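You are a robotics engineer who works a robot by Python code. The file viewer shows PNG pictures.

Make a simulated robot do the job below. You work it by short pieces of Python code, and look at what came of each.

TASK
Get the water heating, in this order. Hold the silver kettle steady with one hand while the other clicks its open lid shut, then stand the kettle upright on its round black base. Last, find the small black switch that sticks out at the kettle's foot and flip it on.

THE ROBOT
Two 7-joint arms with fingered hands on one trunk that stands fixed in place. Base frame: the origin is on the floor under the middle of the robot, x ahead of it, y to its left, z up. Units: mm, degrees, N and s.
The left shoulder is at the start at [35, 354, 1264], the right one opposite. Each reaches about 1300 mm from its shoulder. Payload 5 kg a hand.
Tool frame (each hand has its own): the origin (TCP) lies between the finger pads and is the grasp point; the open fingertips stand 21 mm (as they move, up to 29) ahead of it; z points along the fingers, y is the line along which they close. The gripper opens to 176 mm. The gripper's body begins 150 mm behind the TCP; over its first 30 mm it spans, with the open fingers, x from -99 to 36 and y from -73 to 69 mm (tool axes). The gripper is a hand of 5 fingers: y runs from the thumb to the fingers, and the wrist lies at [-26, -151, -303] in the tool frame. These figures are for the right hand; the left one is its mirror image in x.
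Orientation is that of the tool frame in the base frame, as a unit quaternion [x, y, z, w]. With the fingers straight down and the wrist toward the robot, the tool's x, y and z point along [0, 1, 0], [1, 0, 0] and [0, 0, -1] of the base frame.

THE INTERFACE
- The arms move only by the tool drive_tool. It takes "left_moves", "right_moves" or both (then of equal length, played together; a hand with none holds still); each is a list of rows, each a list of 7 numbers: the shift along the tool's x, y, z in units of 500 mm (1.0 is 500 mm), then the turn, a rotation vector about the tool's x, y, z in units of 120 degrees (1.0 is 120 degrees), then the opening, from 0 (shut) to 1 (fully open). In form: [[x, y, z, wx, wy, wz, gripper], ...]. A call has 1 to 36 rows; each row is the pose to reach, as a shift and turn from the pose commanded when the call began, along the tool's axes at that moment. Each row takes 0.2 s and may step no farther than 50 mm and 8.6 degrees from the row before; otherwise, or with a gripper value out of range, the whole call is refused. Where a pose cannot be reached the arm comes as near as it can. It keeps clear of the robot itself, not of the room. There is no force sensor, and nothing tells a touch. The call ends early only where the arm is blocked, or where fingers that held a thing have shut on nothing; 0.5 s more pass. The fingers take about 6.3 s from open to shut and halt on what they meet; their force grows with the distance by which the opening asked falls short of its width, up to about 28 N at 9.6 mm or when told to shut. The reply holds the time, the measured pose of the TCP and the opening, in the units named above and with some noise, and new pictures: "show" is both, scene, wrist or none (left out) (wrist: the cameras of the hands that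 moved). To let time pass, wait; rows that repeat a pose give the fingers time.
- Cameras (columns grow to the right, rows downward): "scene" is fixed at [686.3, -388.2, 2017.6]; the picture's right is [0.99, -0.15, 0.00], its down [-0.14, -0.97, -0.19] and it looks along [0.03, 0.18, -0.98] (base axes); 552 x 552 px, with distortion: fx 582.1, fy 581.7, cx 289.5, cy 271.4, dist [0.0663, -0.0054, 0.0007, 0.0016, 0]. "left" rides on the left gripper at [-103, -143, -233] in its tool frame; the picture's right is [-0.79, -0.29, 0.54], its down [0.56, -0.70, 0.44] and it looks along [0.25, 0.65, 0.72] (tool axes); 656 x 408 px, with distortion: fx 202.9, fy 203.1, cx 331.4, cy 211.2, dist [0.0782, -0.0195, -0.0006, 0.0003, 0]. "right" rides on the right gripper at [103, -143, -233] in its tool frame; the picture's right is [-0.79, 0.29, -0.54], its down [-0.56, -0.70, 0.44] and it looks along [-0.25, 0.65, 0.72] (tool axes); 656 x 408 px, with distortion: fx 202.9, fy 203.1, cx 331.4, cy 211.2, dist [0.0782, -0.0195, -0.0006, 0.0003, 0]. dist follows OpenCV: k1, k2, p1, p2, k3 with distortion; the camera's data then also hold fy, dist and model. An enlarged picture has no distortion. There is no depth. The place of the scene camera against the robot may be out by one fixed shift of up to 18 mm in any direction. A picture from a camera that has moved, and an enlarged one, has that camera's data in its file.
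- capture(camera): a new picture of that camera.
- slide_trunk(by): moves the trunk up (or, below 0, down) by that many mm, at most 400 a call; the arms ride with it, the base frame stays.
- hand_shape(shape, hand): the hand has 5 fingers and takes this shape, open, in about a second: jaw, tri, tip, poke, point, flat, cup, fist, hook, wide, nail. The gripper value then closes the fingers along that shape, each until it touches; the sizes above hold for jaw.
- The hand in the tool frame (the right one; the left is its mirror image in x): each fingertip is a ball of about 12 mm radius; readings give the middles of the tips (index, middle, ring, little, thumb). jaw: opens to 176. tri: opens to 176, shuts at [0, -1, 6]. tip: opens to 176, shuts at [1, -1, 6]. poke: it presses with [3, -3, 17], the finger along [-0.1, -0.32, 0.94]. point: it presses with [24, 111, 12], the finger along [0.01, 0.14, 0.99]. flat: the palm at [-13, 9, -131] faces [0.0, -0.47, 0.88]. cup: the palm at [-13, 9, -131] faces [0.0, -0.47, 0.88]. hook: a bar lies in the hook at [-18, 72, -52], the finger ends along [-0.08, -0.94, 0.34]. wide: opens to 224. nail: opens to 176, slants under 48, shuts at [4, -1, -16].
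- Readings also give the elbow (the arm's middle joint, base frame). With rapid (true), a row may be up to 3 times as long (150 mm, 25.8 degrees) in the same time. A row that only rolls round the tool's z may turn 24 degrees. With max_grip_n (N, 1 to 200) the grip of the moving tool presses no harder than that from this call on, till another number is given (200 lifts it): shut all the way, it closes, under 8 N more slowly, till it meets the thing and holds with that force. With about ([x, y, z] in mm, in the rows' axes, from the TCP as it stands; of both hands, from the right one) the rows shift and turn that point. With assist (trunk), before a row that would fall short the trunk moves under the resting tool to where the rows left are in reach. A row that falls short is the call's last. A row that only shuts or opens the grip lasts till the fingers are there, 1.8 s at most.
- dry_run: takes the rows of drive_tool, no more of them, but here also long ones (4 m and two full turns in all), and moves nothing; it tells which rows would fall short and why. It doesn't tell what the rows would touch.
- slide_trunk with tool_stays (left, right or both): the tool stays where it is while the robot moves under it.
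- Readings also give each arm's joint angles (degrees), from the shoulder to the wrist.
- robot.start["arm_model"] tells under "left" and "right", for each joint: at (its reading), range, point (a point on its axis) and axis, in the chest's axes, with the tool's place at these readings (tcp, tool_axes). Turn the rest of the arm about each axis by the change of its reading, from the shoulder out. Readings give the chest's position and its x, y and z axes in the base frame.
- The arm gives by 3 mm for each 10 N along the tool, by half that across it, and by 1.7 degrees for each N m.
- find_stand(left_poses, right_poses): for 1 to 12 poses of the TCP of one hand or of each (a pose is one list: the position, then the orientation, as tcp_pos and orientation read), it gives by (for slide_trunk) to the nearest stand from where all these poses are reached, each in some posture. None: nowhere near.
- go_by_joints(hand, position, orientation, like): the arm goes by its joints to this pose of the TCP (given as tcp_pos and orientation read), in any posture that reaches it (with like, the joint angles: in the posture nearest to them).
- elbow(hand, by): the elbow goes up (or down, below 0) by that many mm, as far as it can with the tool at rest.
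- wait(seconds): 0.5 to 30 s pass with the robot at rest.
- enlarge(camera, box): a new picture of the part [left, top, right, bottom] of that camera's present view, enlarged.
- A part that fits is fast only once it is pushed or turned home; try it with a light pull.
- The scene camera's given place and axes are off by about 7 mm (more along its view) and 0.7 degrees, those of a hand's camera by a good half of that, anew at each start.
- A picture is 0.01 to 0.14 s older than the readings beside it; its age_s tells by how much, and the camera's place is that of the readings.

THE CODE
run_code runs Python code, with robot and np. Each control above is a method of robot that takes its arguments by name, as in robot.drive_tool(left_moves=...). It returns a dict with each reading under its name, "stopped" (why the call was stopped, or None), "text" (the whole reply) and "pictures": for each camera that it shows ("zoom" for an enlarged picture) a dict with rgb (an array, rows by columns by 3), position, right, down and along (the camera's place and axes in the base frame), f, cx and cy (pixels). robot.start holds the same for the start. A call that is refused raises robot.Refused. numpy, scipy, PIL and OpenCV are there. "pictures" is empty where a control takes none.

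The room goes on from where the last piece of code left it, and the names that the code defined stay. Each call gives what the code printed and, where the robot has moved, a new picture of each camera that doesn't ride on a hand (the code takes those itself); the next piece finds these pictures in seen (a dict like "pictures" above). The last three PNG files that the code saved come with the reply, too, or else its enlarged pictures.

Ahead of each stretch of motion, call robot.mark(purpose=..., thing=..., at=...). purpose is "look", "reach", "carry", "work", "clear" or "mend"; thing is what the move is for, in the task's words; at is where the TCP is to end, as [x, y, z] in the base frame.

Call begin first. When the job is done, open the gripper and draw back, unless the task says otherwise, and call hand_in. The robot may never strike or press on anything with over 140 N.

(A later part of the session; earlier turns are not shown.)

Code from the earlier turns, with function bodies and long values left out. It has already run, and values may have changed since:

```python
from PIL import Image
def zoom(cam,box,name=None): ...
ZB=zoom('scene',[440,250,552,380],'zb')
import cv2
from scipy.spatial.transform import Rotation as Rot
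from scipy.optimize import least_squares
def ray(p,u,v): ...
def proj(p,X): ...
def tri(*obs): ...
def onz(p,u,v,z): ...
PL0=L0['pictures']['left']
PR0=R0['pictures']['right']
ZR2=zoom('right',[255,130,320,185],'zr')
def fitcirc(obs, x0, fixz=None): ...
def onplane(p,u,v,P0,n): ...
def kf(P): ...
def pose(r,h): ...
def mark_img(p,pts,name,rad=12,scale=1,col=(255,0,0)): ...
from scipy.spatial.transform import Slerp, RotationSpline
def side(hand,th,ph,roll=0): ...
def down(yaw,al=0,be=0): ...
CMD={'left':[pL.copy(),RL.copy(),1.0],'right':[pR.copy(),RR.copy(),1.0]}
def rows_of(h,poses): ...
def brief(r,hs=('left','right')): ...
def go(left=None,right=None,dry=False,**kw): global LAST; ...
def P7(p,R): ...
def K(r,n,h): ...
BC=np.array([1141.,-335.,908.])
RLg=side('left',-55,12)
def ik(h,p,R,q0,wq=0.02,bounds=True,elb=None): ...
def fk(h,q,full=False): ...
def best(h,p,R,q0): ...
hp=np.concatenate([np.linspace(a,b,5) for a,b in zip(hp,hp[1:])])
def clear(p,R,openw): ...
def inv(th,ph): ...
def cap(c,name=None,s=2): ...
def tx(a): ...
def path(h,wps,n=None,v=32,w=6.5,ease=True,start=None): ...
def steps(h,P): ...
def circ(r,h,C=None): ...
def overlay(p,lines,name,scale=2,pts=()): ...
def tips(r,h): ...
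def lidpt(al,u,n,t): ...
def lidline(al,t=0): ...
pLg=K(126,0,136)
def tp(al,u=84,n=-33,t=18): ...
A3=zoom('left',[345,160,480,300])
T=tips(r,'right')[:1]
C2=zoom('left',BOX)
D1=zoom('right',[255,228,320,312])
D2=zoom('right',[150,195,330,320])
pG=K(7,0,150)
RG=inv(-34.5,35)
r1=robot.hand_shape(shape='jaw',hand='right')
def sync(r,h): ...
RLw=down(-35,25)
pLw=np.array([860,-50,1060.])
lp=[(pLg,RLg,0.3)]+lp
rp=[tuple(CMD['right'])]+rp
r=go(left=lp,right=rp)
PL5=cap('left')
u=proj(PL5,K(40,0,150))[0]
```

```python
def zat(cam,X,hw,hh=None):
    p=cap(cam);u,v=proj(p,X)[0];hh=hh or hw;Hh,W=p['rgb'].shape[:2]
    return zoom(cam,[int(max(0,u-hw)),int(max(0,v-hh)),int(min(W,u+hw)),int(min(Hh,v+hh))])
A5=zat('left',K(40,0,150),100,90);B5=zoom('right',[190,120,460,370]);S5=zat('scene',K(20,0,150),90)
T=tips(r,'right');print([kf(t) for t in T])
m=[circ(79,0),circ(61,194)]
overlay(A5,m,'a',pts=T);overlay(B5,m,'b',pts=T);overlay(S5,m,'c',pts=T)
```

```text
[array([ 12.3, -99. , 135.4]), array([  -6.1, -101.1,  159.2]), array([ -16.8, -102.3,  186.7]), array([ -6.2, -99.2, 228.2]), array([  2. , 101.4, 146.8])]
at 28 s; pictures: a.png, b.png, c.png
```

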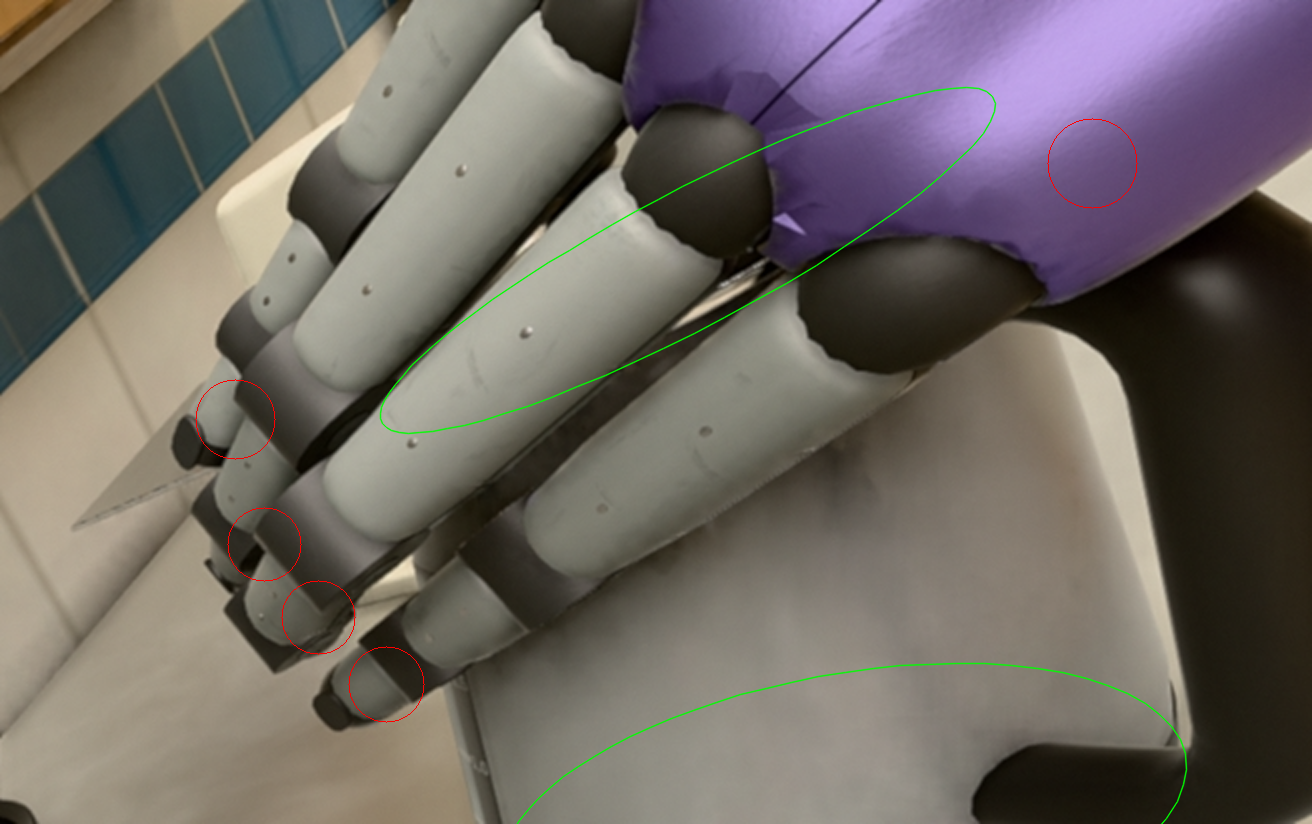

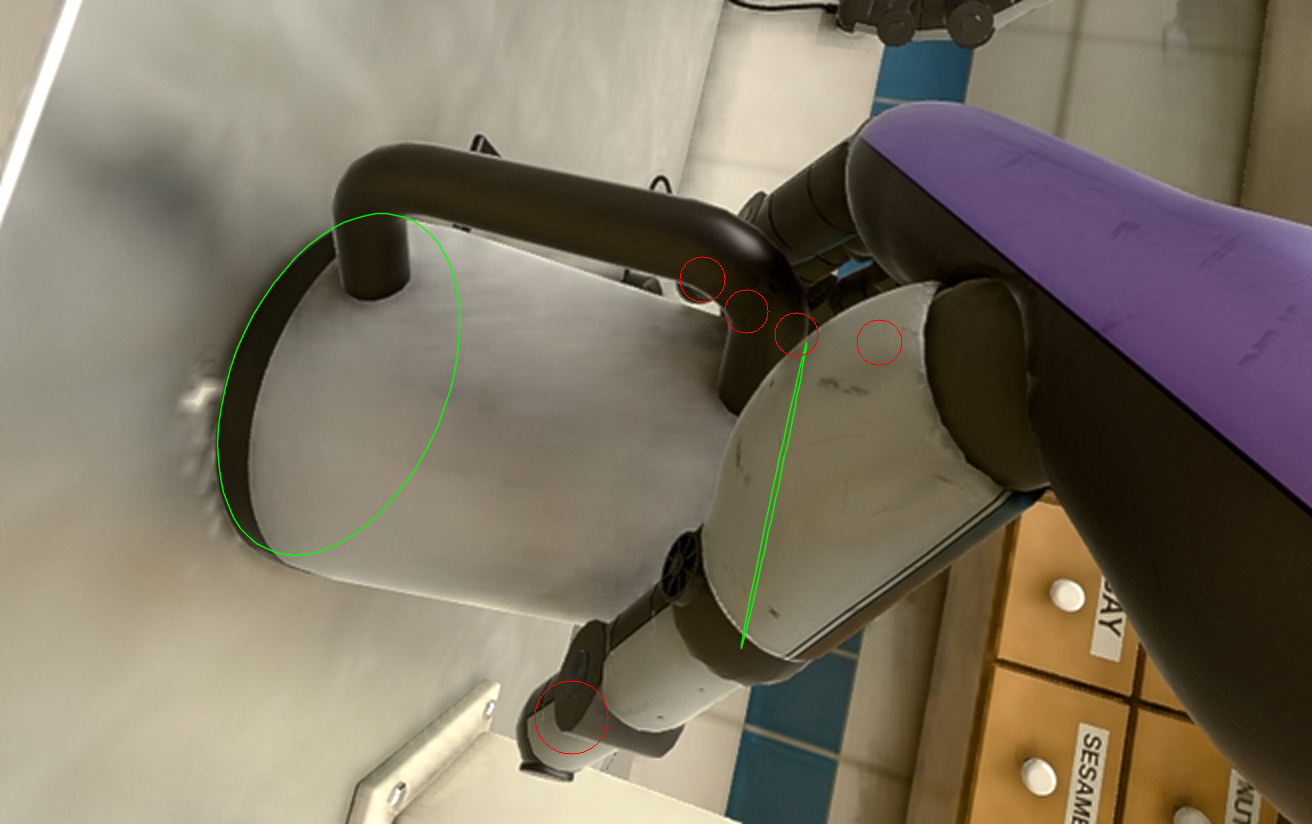

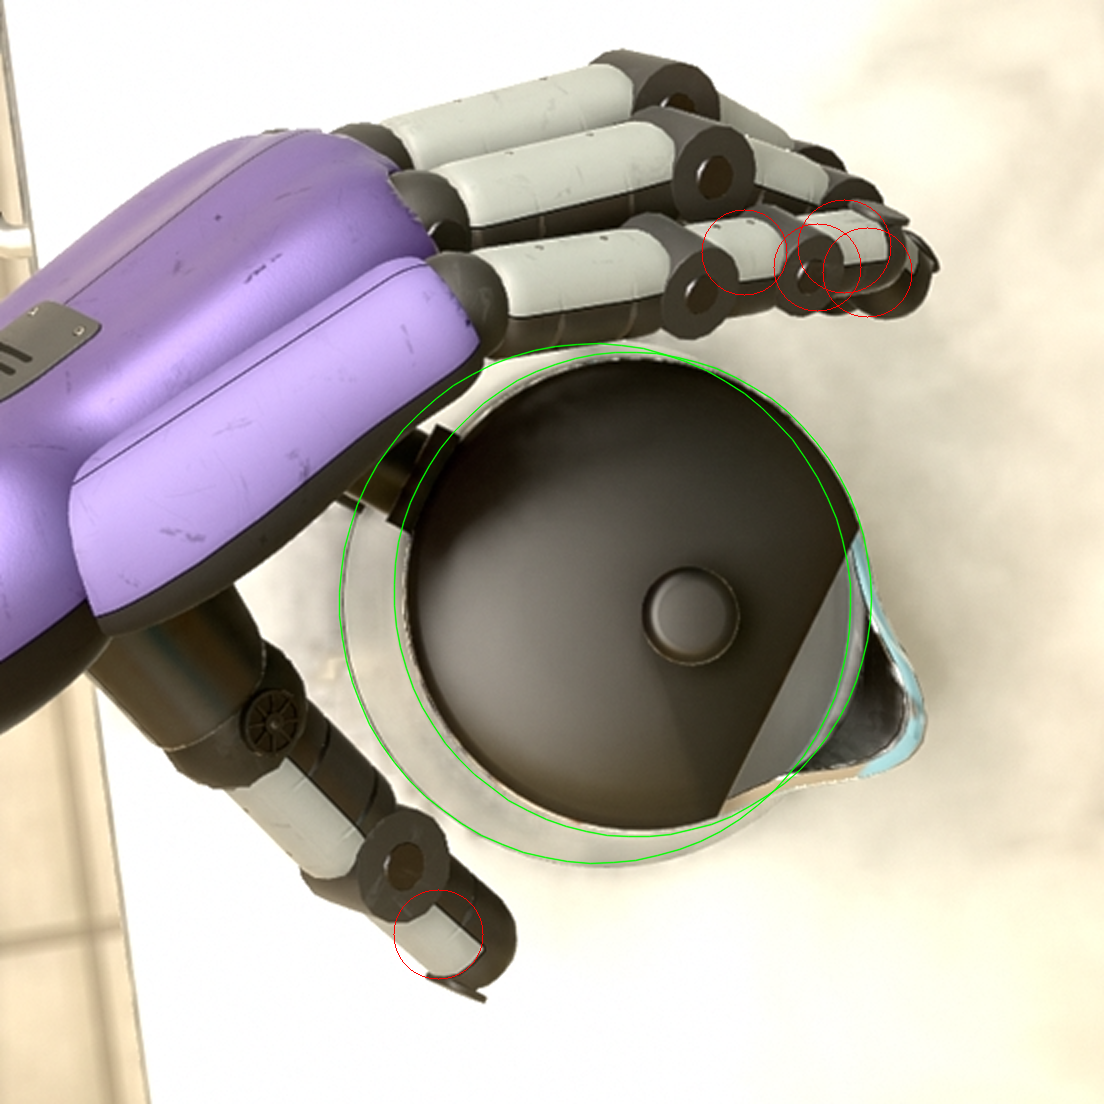

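```python
GG=0.62
r=go(right=[(pG,RG,GG)]*2)
B6=zoom('right',[190,120,460,370]);S6=zat('scene',K(20,0,150),90)
T=tips(r,'right');print([kf(t) for t in T])
overlay(B6,m,'b',pts=T);overlay(S6,m,'c',pts=T)
rG=r
```

```text
t 31.9 stopped None
left [ 861.2  -46.6 1061.9] err [1.2 3.4 1.9] rot err [ 0.1 -0.2  0.2] open 67.5 q [100.8, 28.6, -97.5, 104.4, 39.7, -44.4, 67.2] elbow [485.5, 561.1, 1323.1]
   tips [[-10.8, 47.4, 7.1], [19.8, 48.2, 7.2], [48.0, 48.7, 0.6], [74.5, 52.1, -21.3], [0.7, -48.3, 4.9]]
right [ 738.8 -380.8 1042.8] err [ 1.4 -1.  -2.2] rot err [ 0.2  0.2 -0.1] open 120.8 q [71.8, 65.5, -69.2, 138.6, 26.9, -69.8, 3.3] elbow [261.1, -791.5, 1192.6]
   tips [[11.4, 76.5, 6.1], [-17.9, 74.1, 7.9], [-47.5, 71.6, -0.7], [-74.9, 75.7, -22.4], [-0.2, -71.2, 6.0]]
[array([  9.4, -76.5, 135.1]), array([ -9.1, -74.7, 157.9]), array([-19.3, -72.5, 187.1]), array([-17.2, -76.5, 222. ]), array([ -2. ,  70.9, 144.4])]
at 32 s; pictures: scene, b.png, c.png
```

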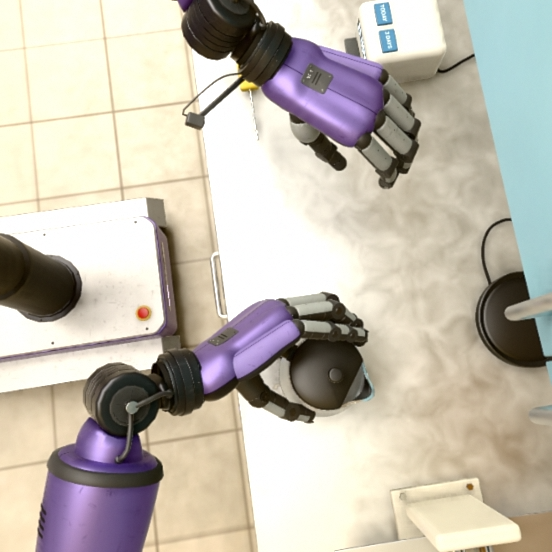

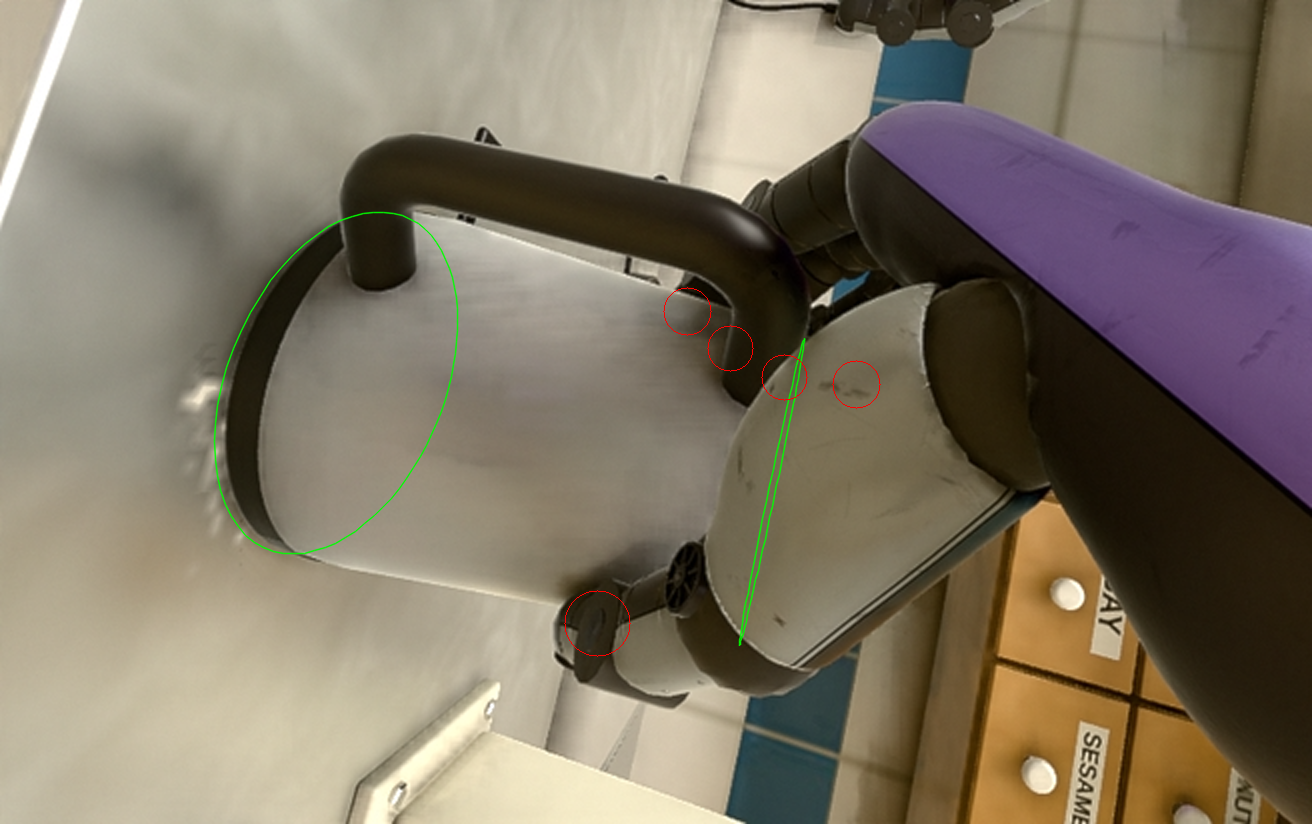

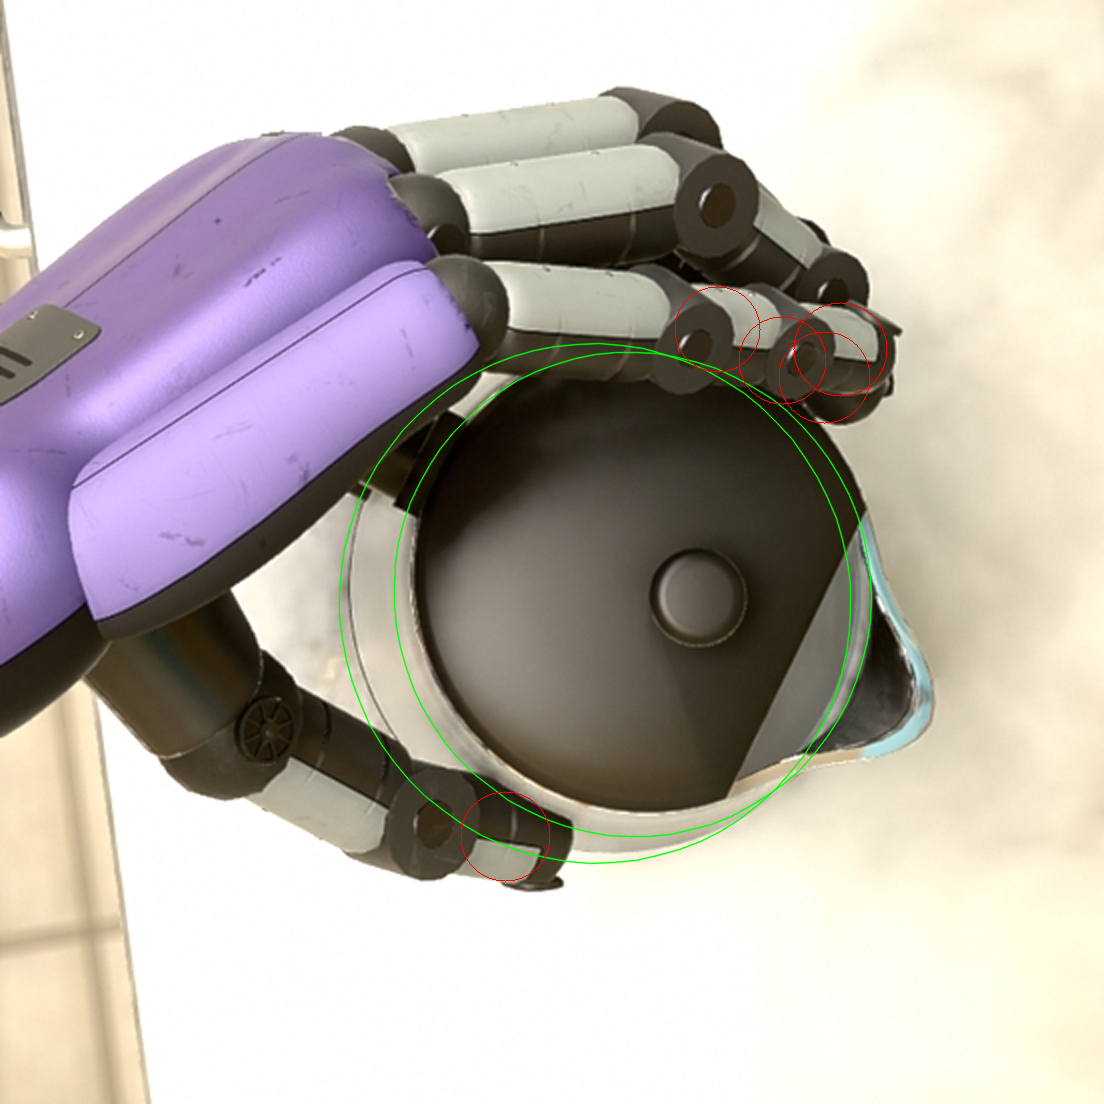

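```python
GG=0.52
robot.mark(purpose='carry',thing='silver kettle',at=[1135.,-335.,1058.])
r=go(right=[(pG+[0,0,dz]+np.array([dx,0,0]),RG,GG) for dx,dz in ((0,2),(0,7),(0,15),(1,24),(3,32))])
B7=zoom('right',[190,120,460,370]);S7=zat('scene',K(20,0,150),90)
Image.fromarray(np.vstack([B6['rgb'],B7['rgb']])).resize((1312,1648),Image.LANCZOS).save('a.png')
overlay(S7,[],'c')
```

```text
t 33.2 stopped None
left [ 861.4  -46.7 1061.9] err [1.4 3.3 1.9] rot err [0.2 0.  0.2] open 67.5 q [100.8, 28.6, -97.5, 104.4, 39.8, -44.4, 67.2] elbow [485.5, 561.1, 1323.1]
   tips [[-10.8, 47.4, 7.1], [19.8, 48.2, 7.2], [48.0, 48.7, 0.6], [74.5, 52.1, -21.3], [0.7, -48.3, 4.9]]
right [ 740.9 -380.  1075.7] err [ 0.5 -0.2 -1.3] rot err [0.  0.7 0.1] open 118.1 q [74.7, 64.9, -67.1, 138.2, 32.1, -71.6, 1.2] elbow [269.5, -791.8, 1201.9]
   tips [[12.0, 76.3, 7.0], [-19.4, 72.1, 5.3], [-47.0, 69.5, -0.5], [-74.9, 73.9, -20.6], [2.0, -69.0, 5.6]]
at 33 s; pictures: scene, a.png, c.png
```

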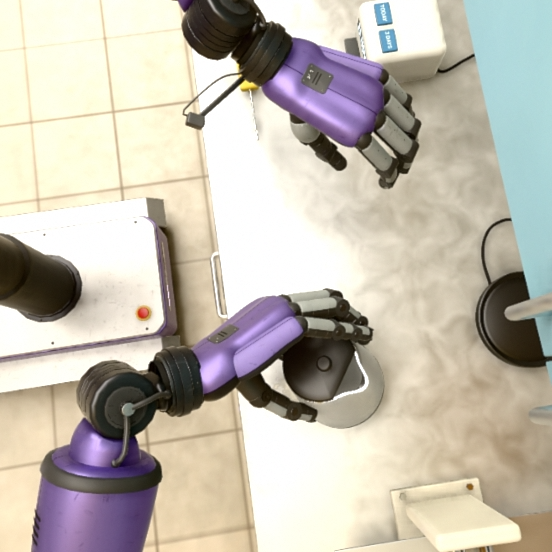

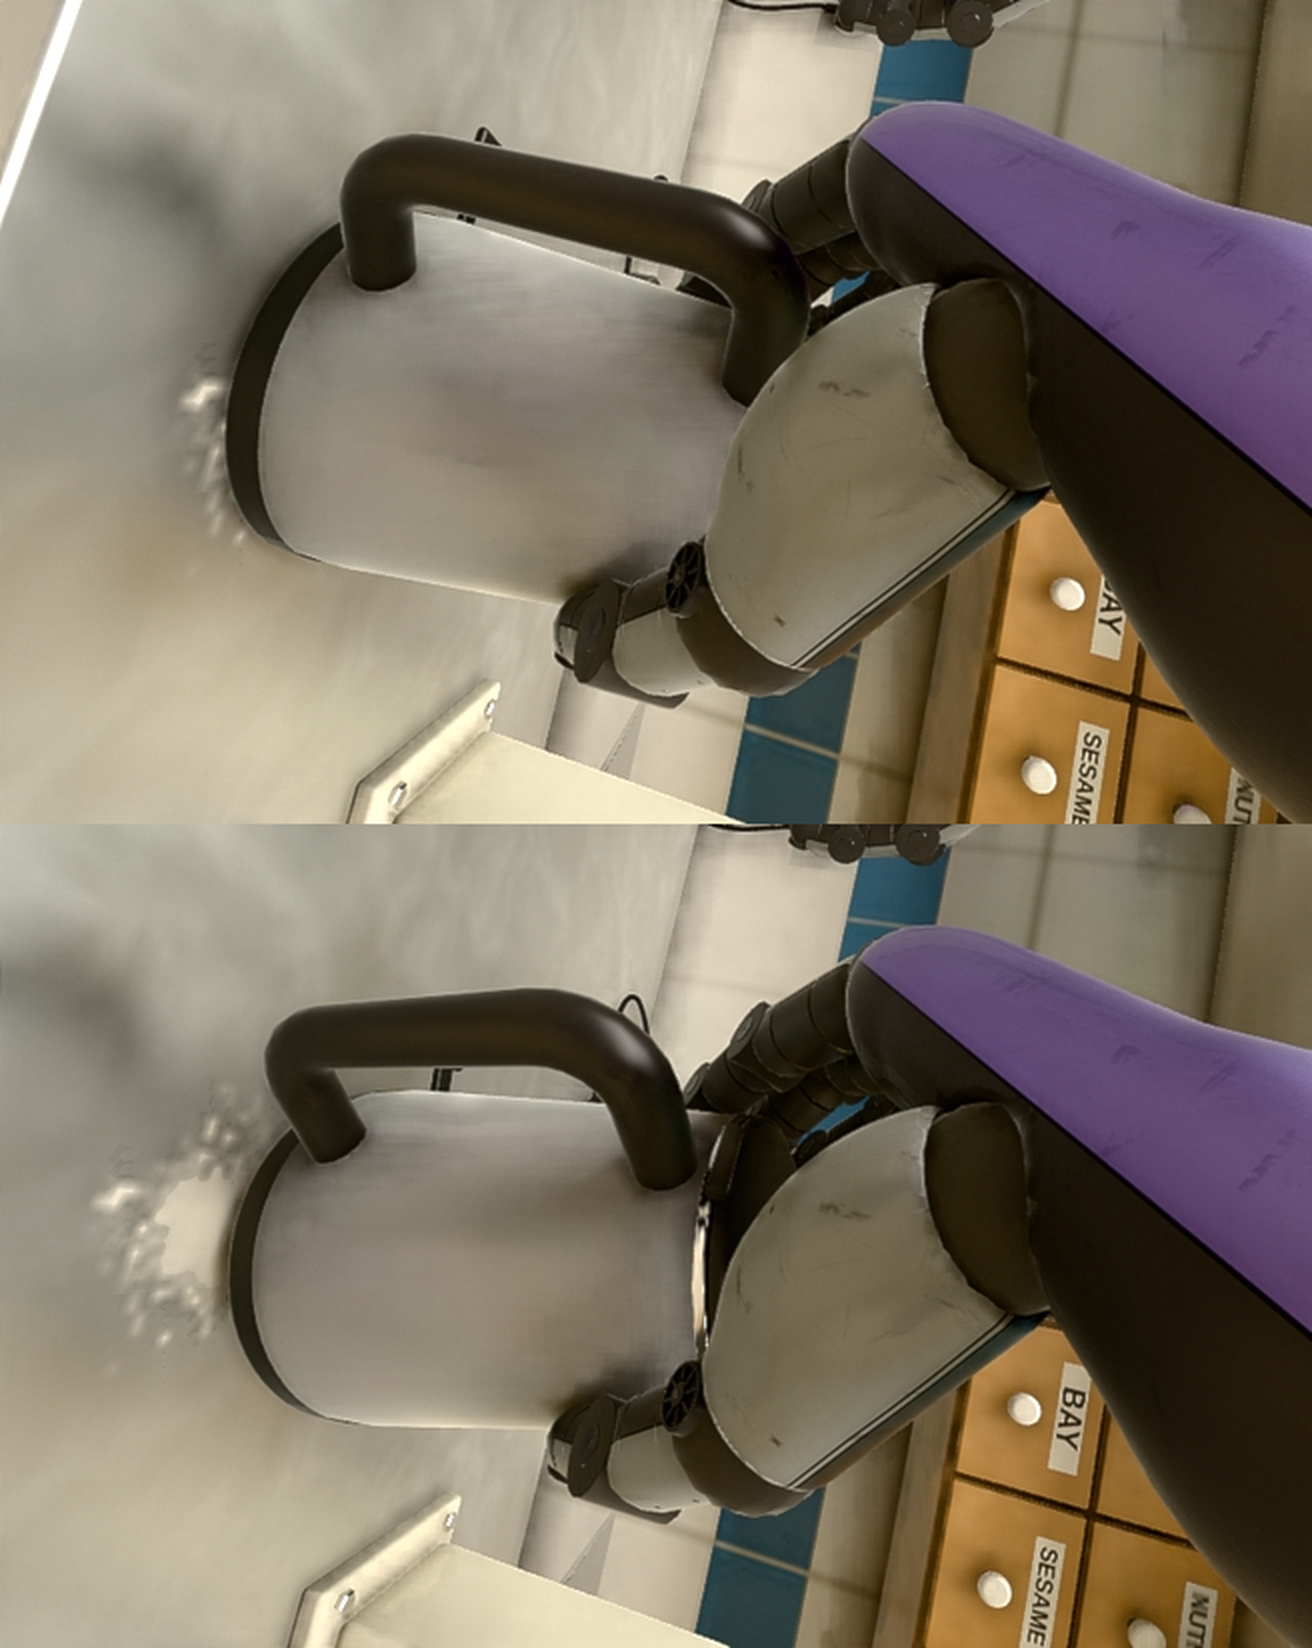

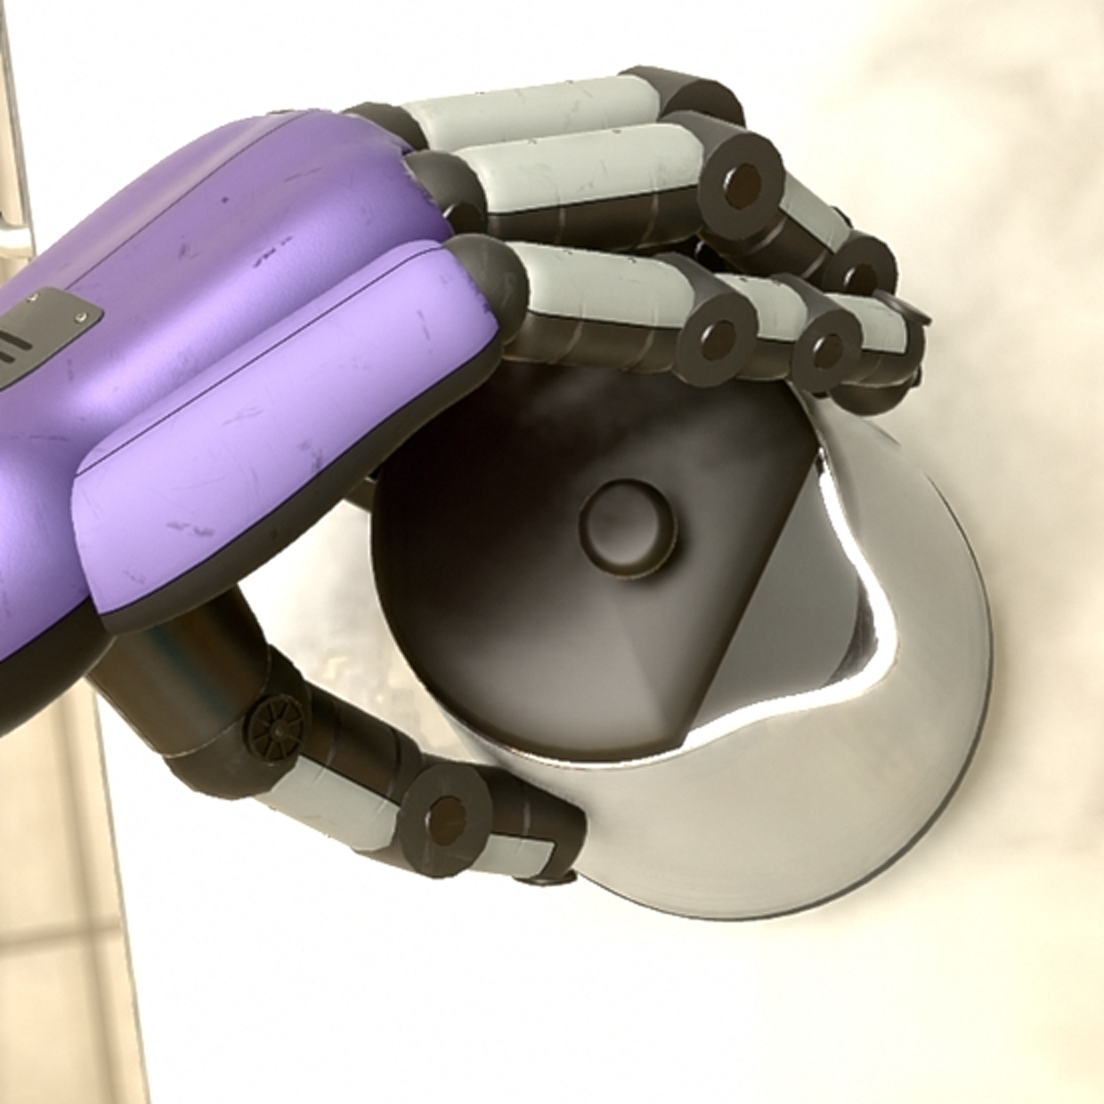

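```python
def KR(x): # x: cx,cy,cz,yaw,tilt about local n, tilt about local r
    return Rot.from_euler('ZYX',[x[3],x[4],x[5]],degrees=True).as_matrix()
def KW(x,P): return x[:3]+np.atleast_2d(P)@KR(x).T
def lc(r,h): a=np.linspace(0,2*np.pi,181);return np.stack([r*np.cos(a),r*np.sin(a),h+0*a],1)
HP=np.array([[r_,0,h_] for r_,h_ in hp])
def pdist(uv,L):
    a,b=L[:-1],L[1:];d=b-a;t=np.clip(((uv-a)*d).sum(1)/((d*d).sum(1)+1e-9),0,1);c=a+t[:,None]*d
    e=np.linalg.norm(c-uv,axis=1);i=e.argmin();w=uv-c[i];return e[i]*np.sign(d[i,0]*w[1]-d[i,1]*w[0])
def fitk(x0,pts,curves,fix=None):
    def res(x):
        r=[]
        for p,P,uv in pts:
            X=KW(x,P);r+=list((proj(p,X)[0]-uv)*((X[0]-p['position'])@p['along'])/p['f'])
        for p,L,uvs in curves:
            X=KW(x,L);Q=proj(p,X);s=((X.mean(0)-p['position'])@p['along'])/p['f']
            r+=[pdist(np.array(uv,float),Q)*s for uv in uvs]
        if fix: r+=[(x[i]-v)*20 for i,v in fix.items()]
        return np.array(r)
    s=least_squares(res,np.array(x0,float),loss='soft_l1');return s.x,np.sqrt(np.mean(s.fun**2))
def sc(p): q=dict(p);q['position']=p['position']-np.array([2.3,-0.5,0]);return q
h2=lambda L,dy=0:[(u/2,(v-dy)/2) for u,v in L]
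print('knob',kf(tri((sc(S5),692/2,614/2),(D1,862/2,456/2),(C2,612/2,328/2))[0]),'spout',kf(onz(sc(S5),915/2,742/2,1090)))
KNOB=kf(tri((sc(S5),692/2,614/2),(D1,862/2,456/2),(C2,612/2,328/2))[0]);KNOB[1]=0;SP=np.array([-80,0,195.])
x7,e=fitk([770,-400,915,143.6,15,0],[(sc(S7),KNOB,(314,262.5)),(sc(S7),SP,(444,331))],
 [(sc(S7),lc(79,0),h2([(993,640),(962,777),(880,870),(740,920),(640,903)])),
  (B7,lc(79,0),h2([(230,1270),(245,1190),(285,1135),(240,1340),(275,1395)],824)),
  (B7,lc(61,194),h2([(700,1230),(699,1280),(701,1330)],824)),
  (B7,HP,h2([(400,1033),(480,1030),(560,1028),(655,1140),(325,1115)],824))])
print(x7,e,'lowest',KW(x7,lc(79,0))[:,2].min())
T=tips(r,'right');print('tips in kettle frame',(T-x7[:3])@KR(x7))
mk=lambda x:[KW(x,lc(79,0)),KW(x,lc(61,194)),KW(x,HP)]
overlay(B7,mk(x7),'a',pts=T);overlay(sc(S7),mk(x7),'b',pts=T)
A7=zoom('left',[440,0,656,240]);overlay(A7,mk(x7),'c')
```

```text
knob [-12.4   0.2 226.6] spout [-78.6   0.9 195. ]
[ 775.7 -404.5  923.7  146.    16.2    2.4] 1.1196991517801496 lowest 901.3366850896457
tips in kettle frame [[  2.9 -71.  147.4]
 [-20.7 -66.  168. ]
 [-38.8 -62.5 189.5]
 [-48.3 -65.8 222.7]
 [ -3.1  74.5 149.8]]
at 33 s; pictures: a.png, b.png, c.png
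```

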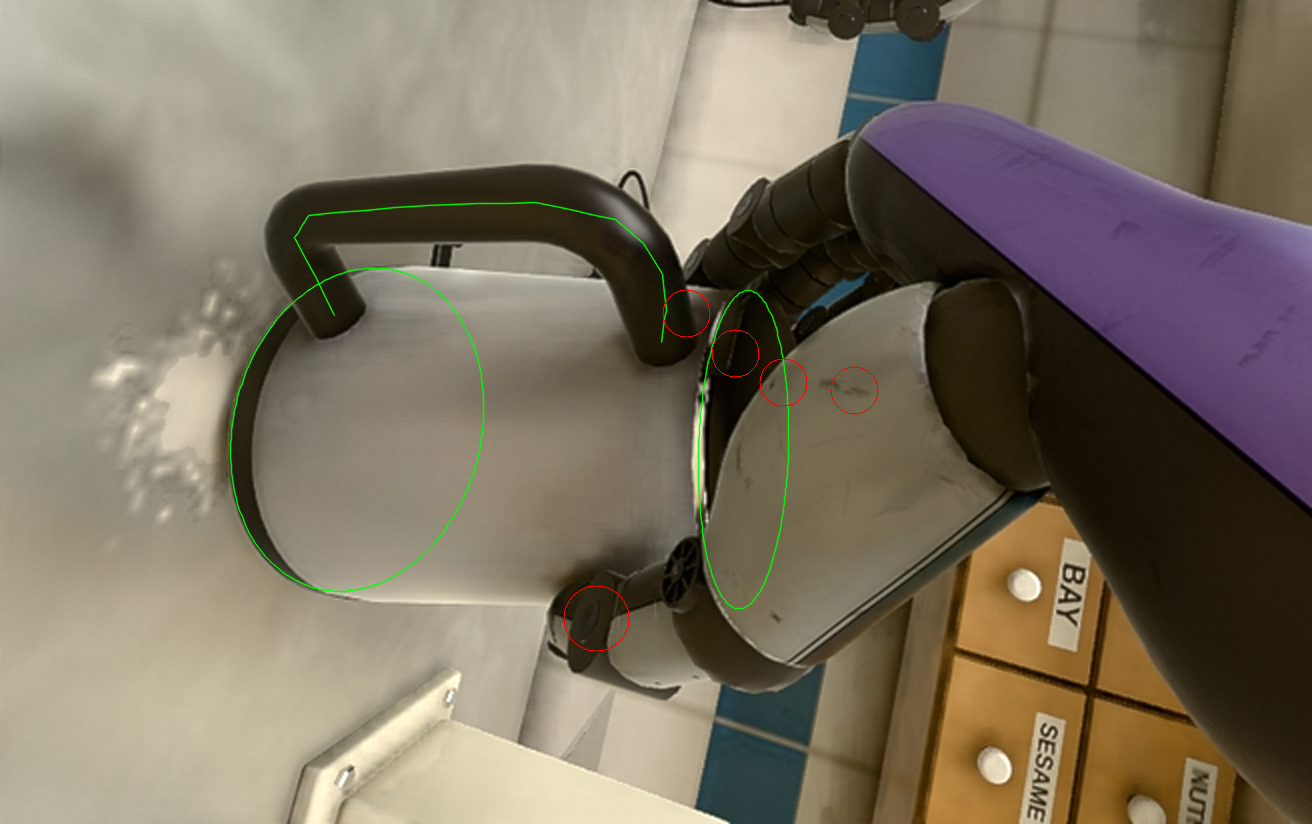

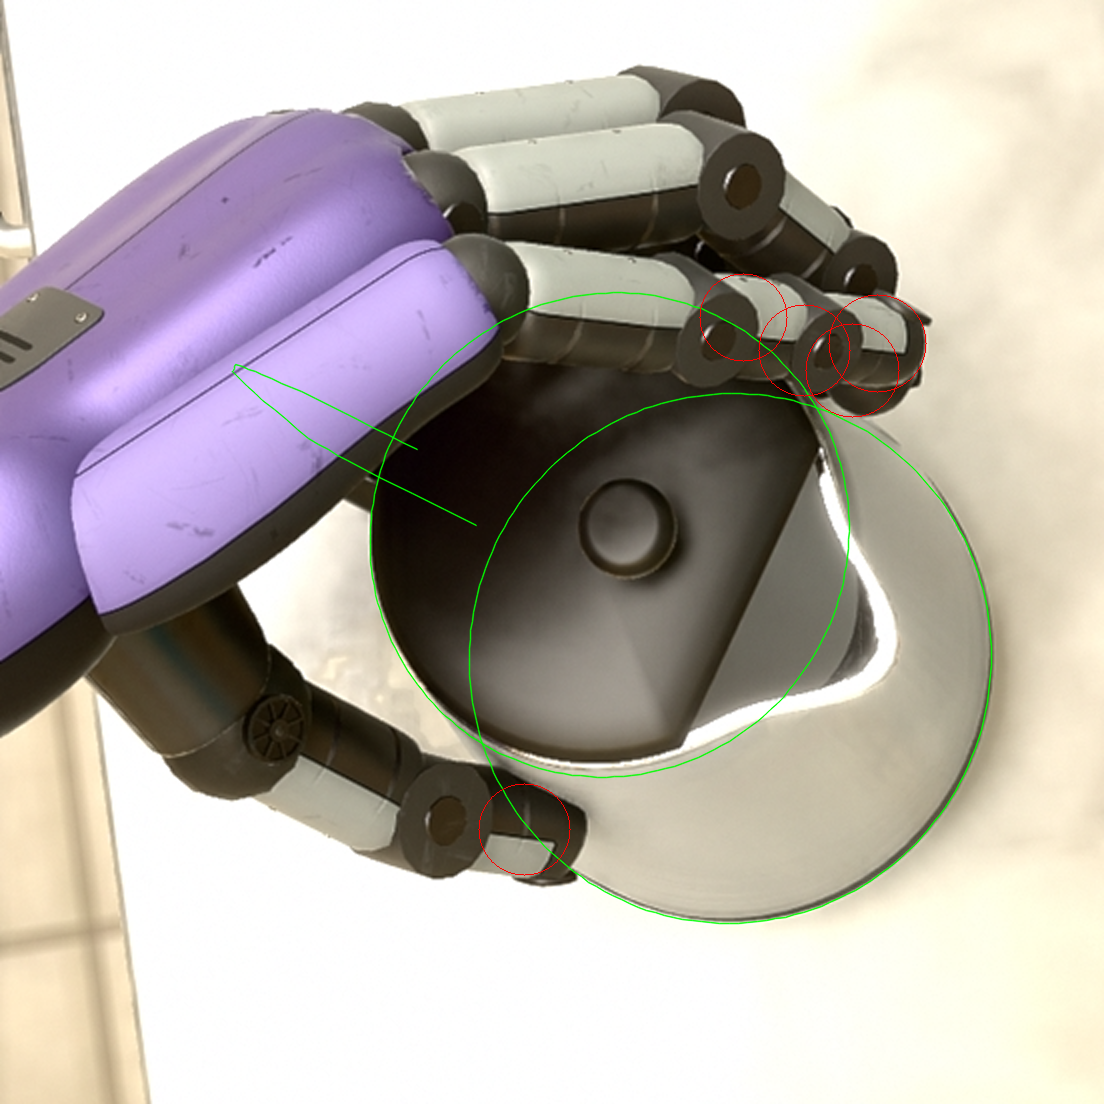

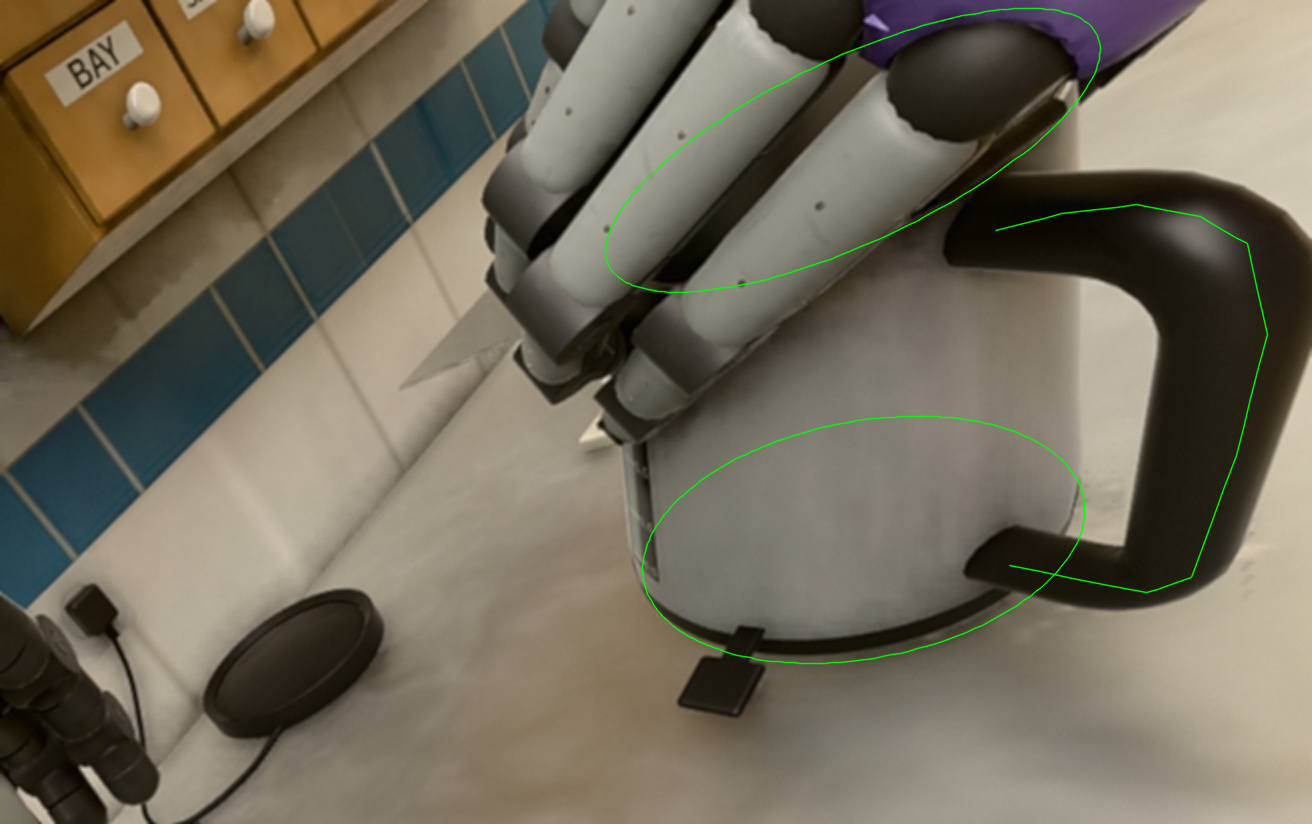

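```python
p,R=pose(r,'right')
def tl(pic,u,v,x): return R.T@(onplane(pic,u,v,p+x*R[:,0],R[:,0])-p)
def sc2(pp): q=dict(pp);q['position']=pp['position']-np.array([5,-0.5,0]);return q
tm=tl(sc2(S7),137.5,365,-17);ti=tl(sc2(S7),222.5,410,-13);ip=tl(B7,374,100,26);idp=tl(B7,349,126,25)
print(tm,tl(B7,341,286,17),ti,tl(B7,294,312,13),ip,idp)
rim=(KW(x7,np.vstack([lc(61,194),lc(59,203)]))-p)@R
def segd(P,a,b):
    a=np.array(a,float);b=np.array(b,float);t=np.clip((P-a)@(b-a)/((b-a)@(b-a)),0,1);return np.linalg.norm(P-a-t[:,None]*(b-a),axis=1).min()
tm[0]=0;ti[0]=1;ip[0]=13;idp[0]=12
piv=np.array([3,0,6.])
for extra in (-16,0,8,16):
    Q=(rim-piv)@Rot.from_euler('y',-extra,degrees=True).as_matrix().T+piv
    print(extra,Q[0],'thumb prox',segd(Q,tm,ti)-15,'dist',segd(Q,ti,[2,-69,6])-13,'index prox',segd(Q,[15,60,-118],ip)-14,'mid',segd(Q,ip,idp)-13)
B8=zoom('right',[190,120,460,370])
g=lambda z:cv2.cvtColor(z['rgb'],cv2.COLOR_RGB2GRAY).astype(np.float32)
print(cv2.phaseCorrelate(g(B7)[70:310,105:350],g(B8)[70:310,105:350]))
print(robot.capture(camera='right')['text'])
```

```text
[-17.  -74.  -92.7] [ 17.  -73.1 -74.1] [-13.  -76.3 -32.3] [ 13.  -78.7 -16.5] [ 26.  100.3 -51.8] [ 25.   94.7 -13.5]
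-16 [  6.    6.5 -70.9] thumb prox 17.287424314323104 dist 20.47087906716591 index prox 30.038279456439604 mid 31.06994362537234
0 [ 27.1   6.5 -67.1] thumb prox 11.113756886639504 dist 14.767432505098373 index prox 24.187021567287587 mid 24.5956442377463
8 [ 37.    6.5 -63. ] thumb prox 9.17534730624812 dist 12.73045389309658 index prox 21.8392376328814 mid 22.05280767583539
16 [ 46.3   6.5 -57.6] thumb prox 7.925539565434487 dist 11.319697368914667 index prox 20.532347963133113 mid 20.003300697640434
((-0.006541667923997352, 0.021405417896659173), 0.9906942030588786)
taken
at 33 s; pictures: 083_zoom.png
```

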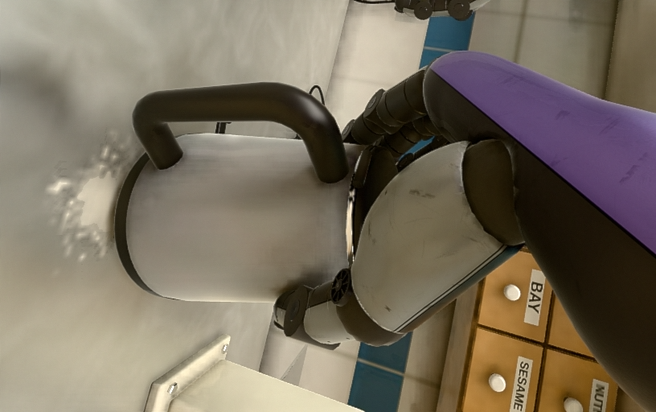

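```python
print('drawer corner',tri((A7,103/2,226/2),(PR0,661/2,215/2),(PL0,826/2,66/2)))
E1=zat('left',BC,32,25);overlay(E1,[circ(80,5,BC),circ(88,14,BC),circ(88,-12,BC)],'a')
overlay(sc(ZB),[circ(80,5,BC),circ(88,14,BC),circ(88,-12,BC)],'b')
overlay(ZR2,[circ(80,5,BC),circ(88,14,BC),circ(88,-12,BC)],'c')
```

```text
drawer corner (array([1068.9, -367.8, 1272.9]), array([3.9, 3.7, 5.5]))
at 33 s; pictures: a.png, b.png, c.png
```

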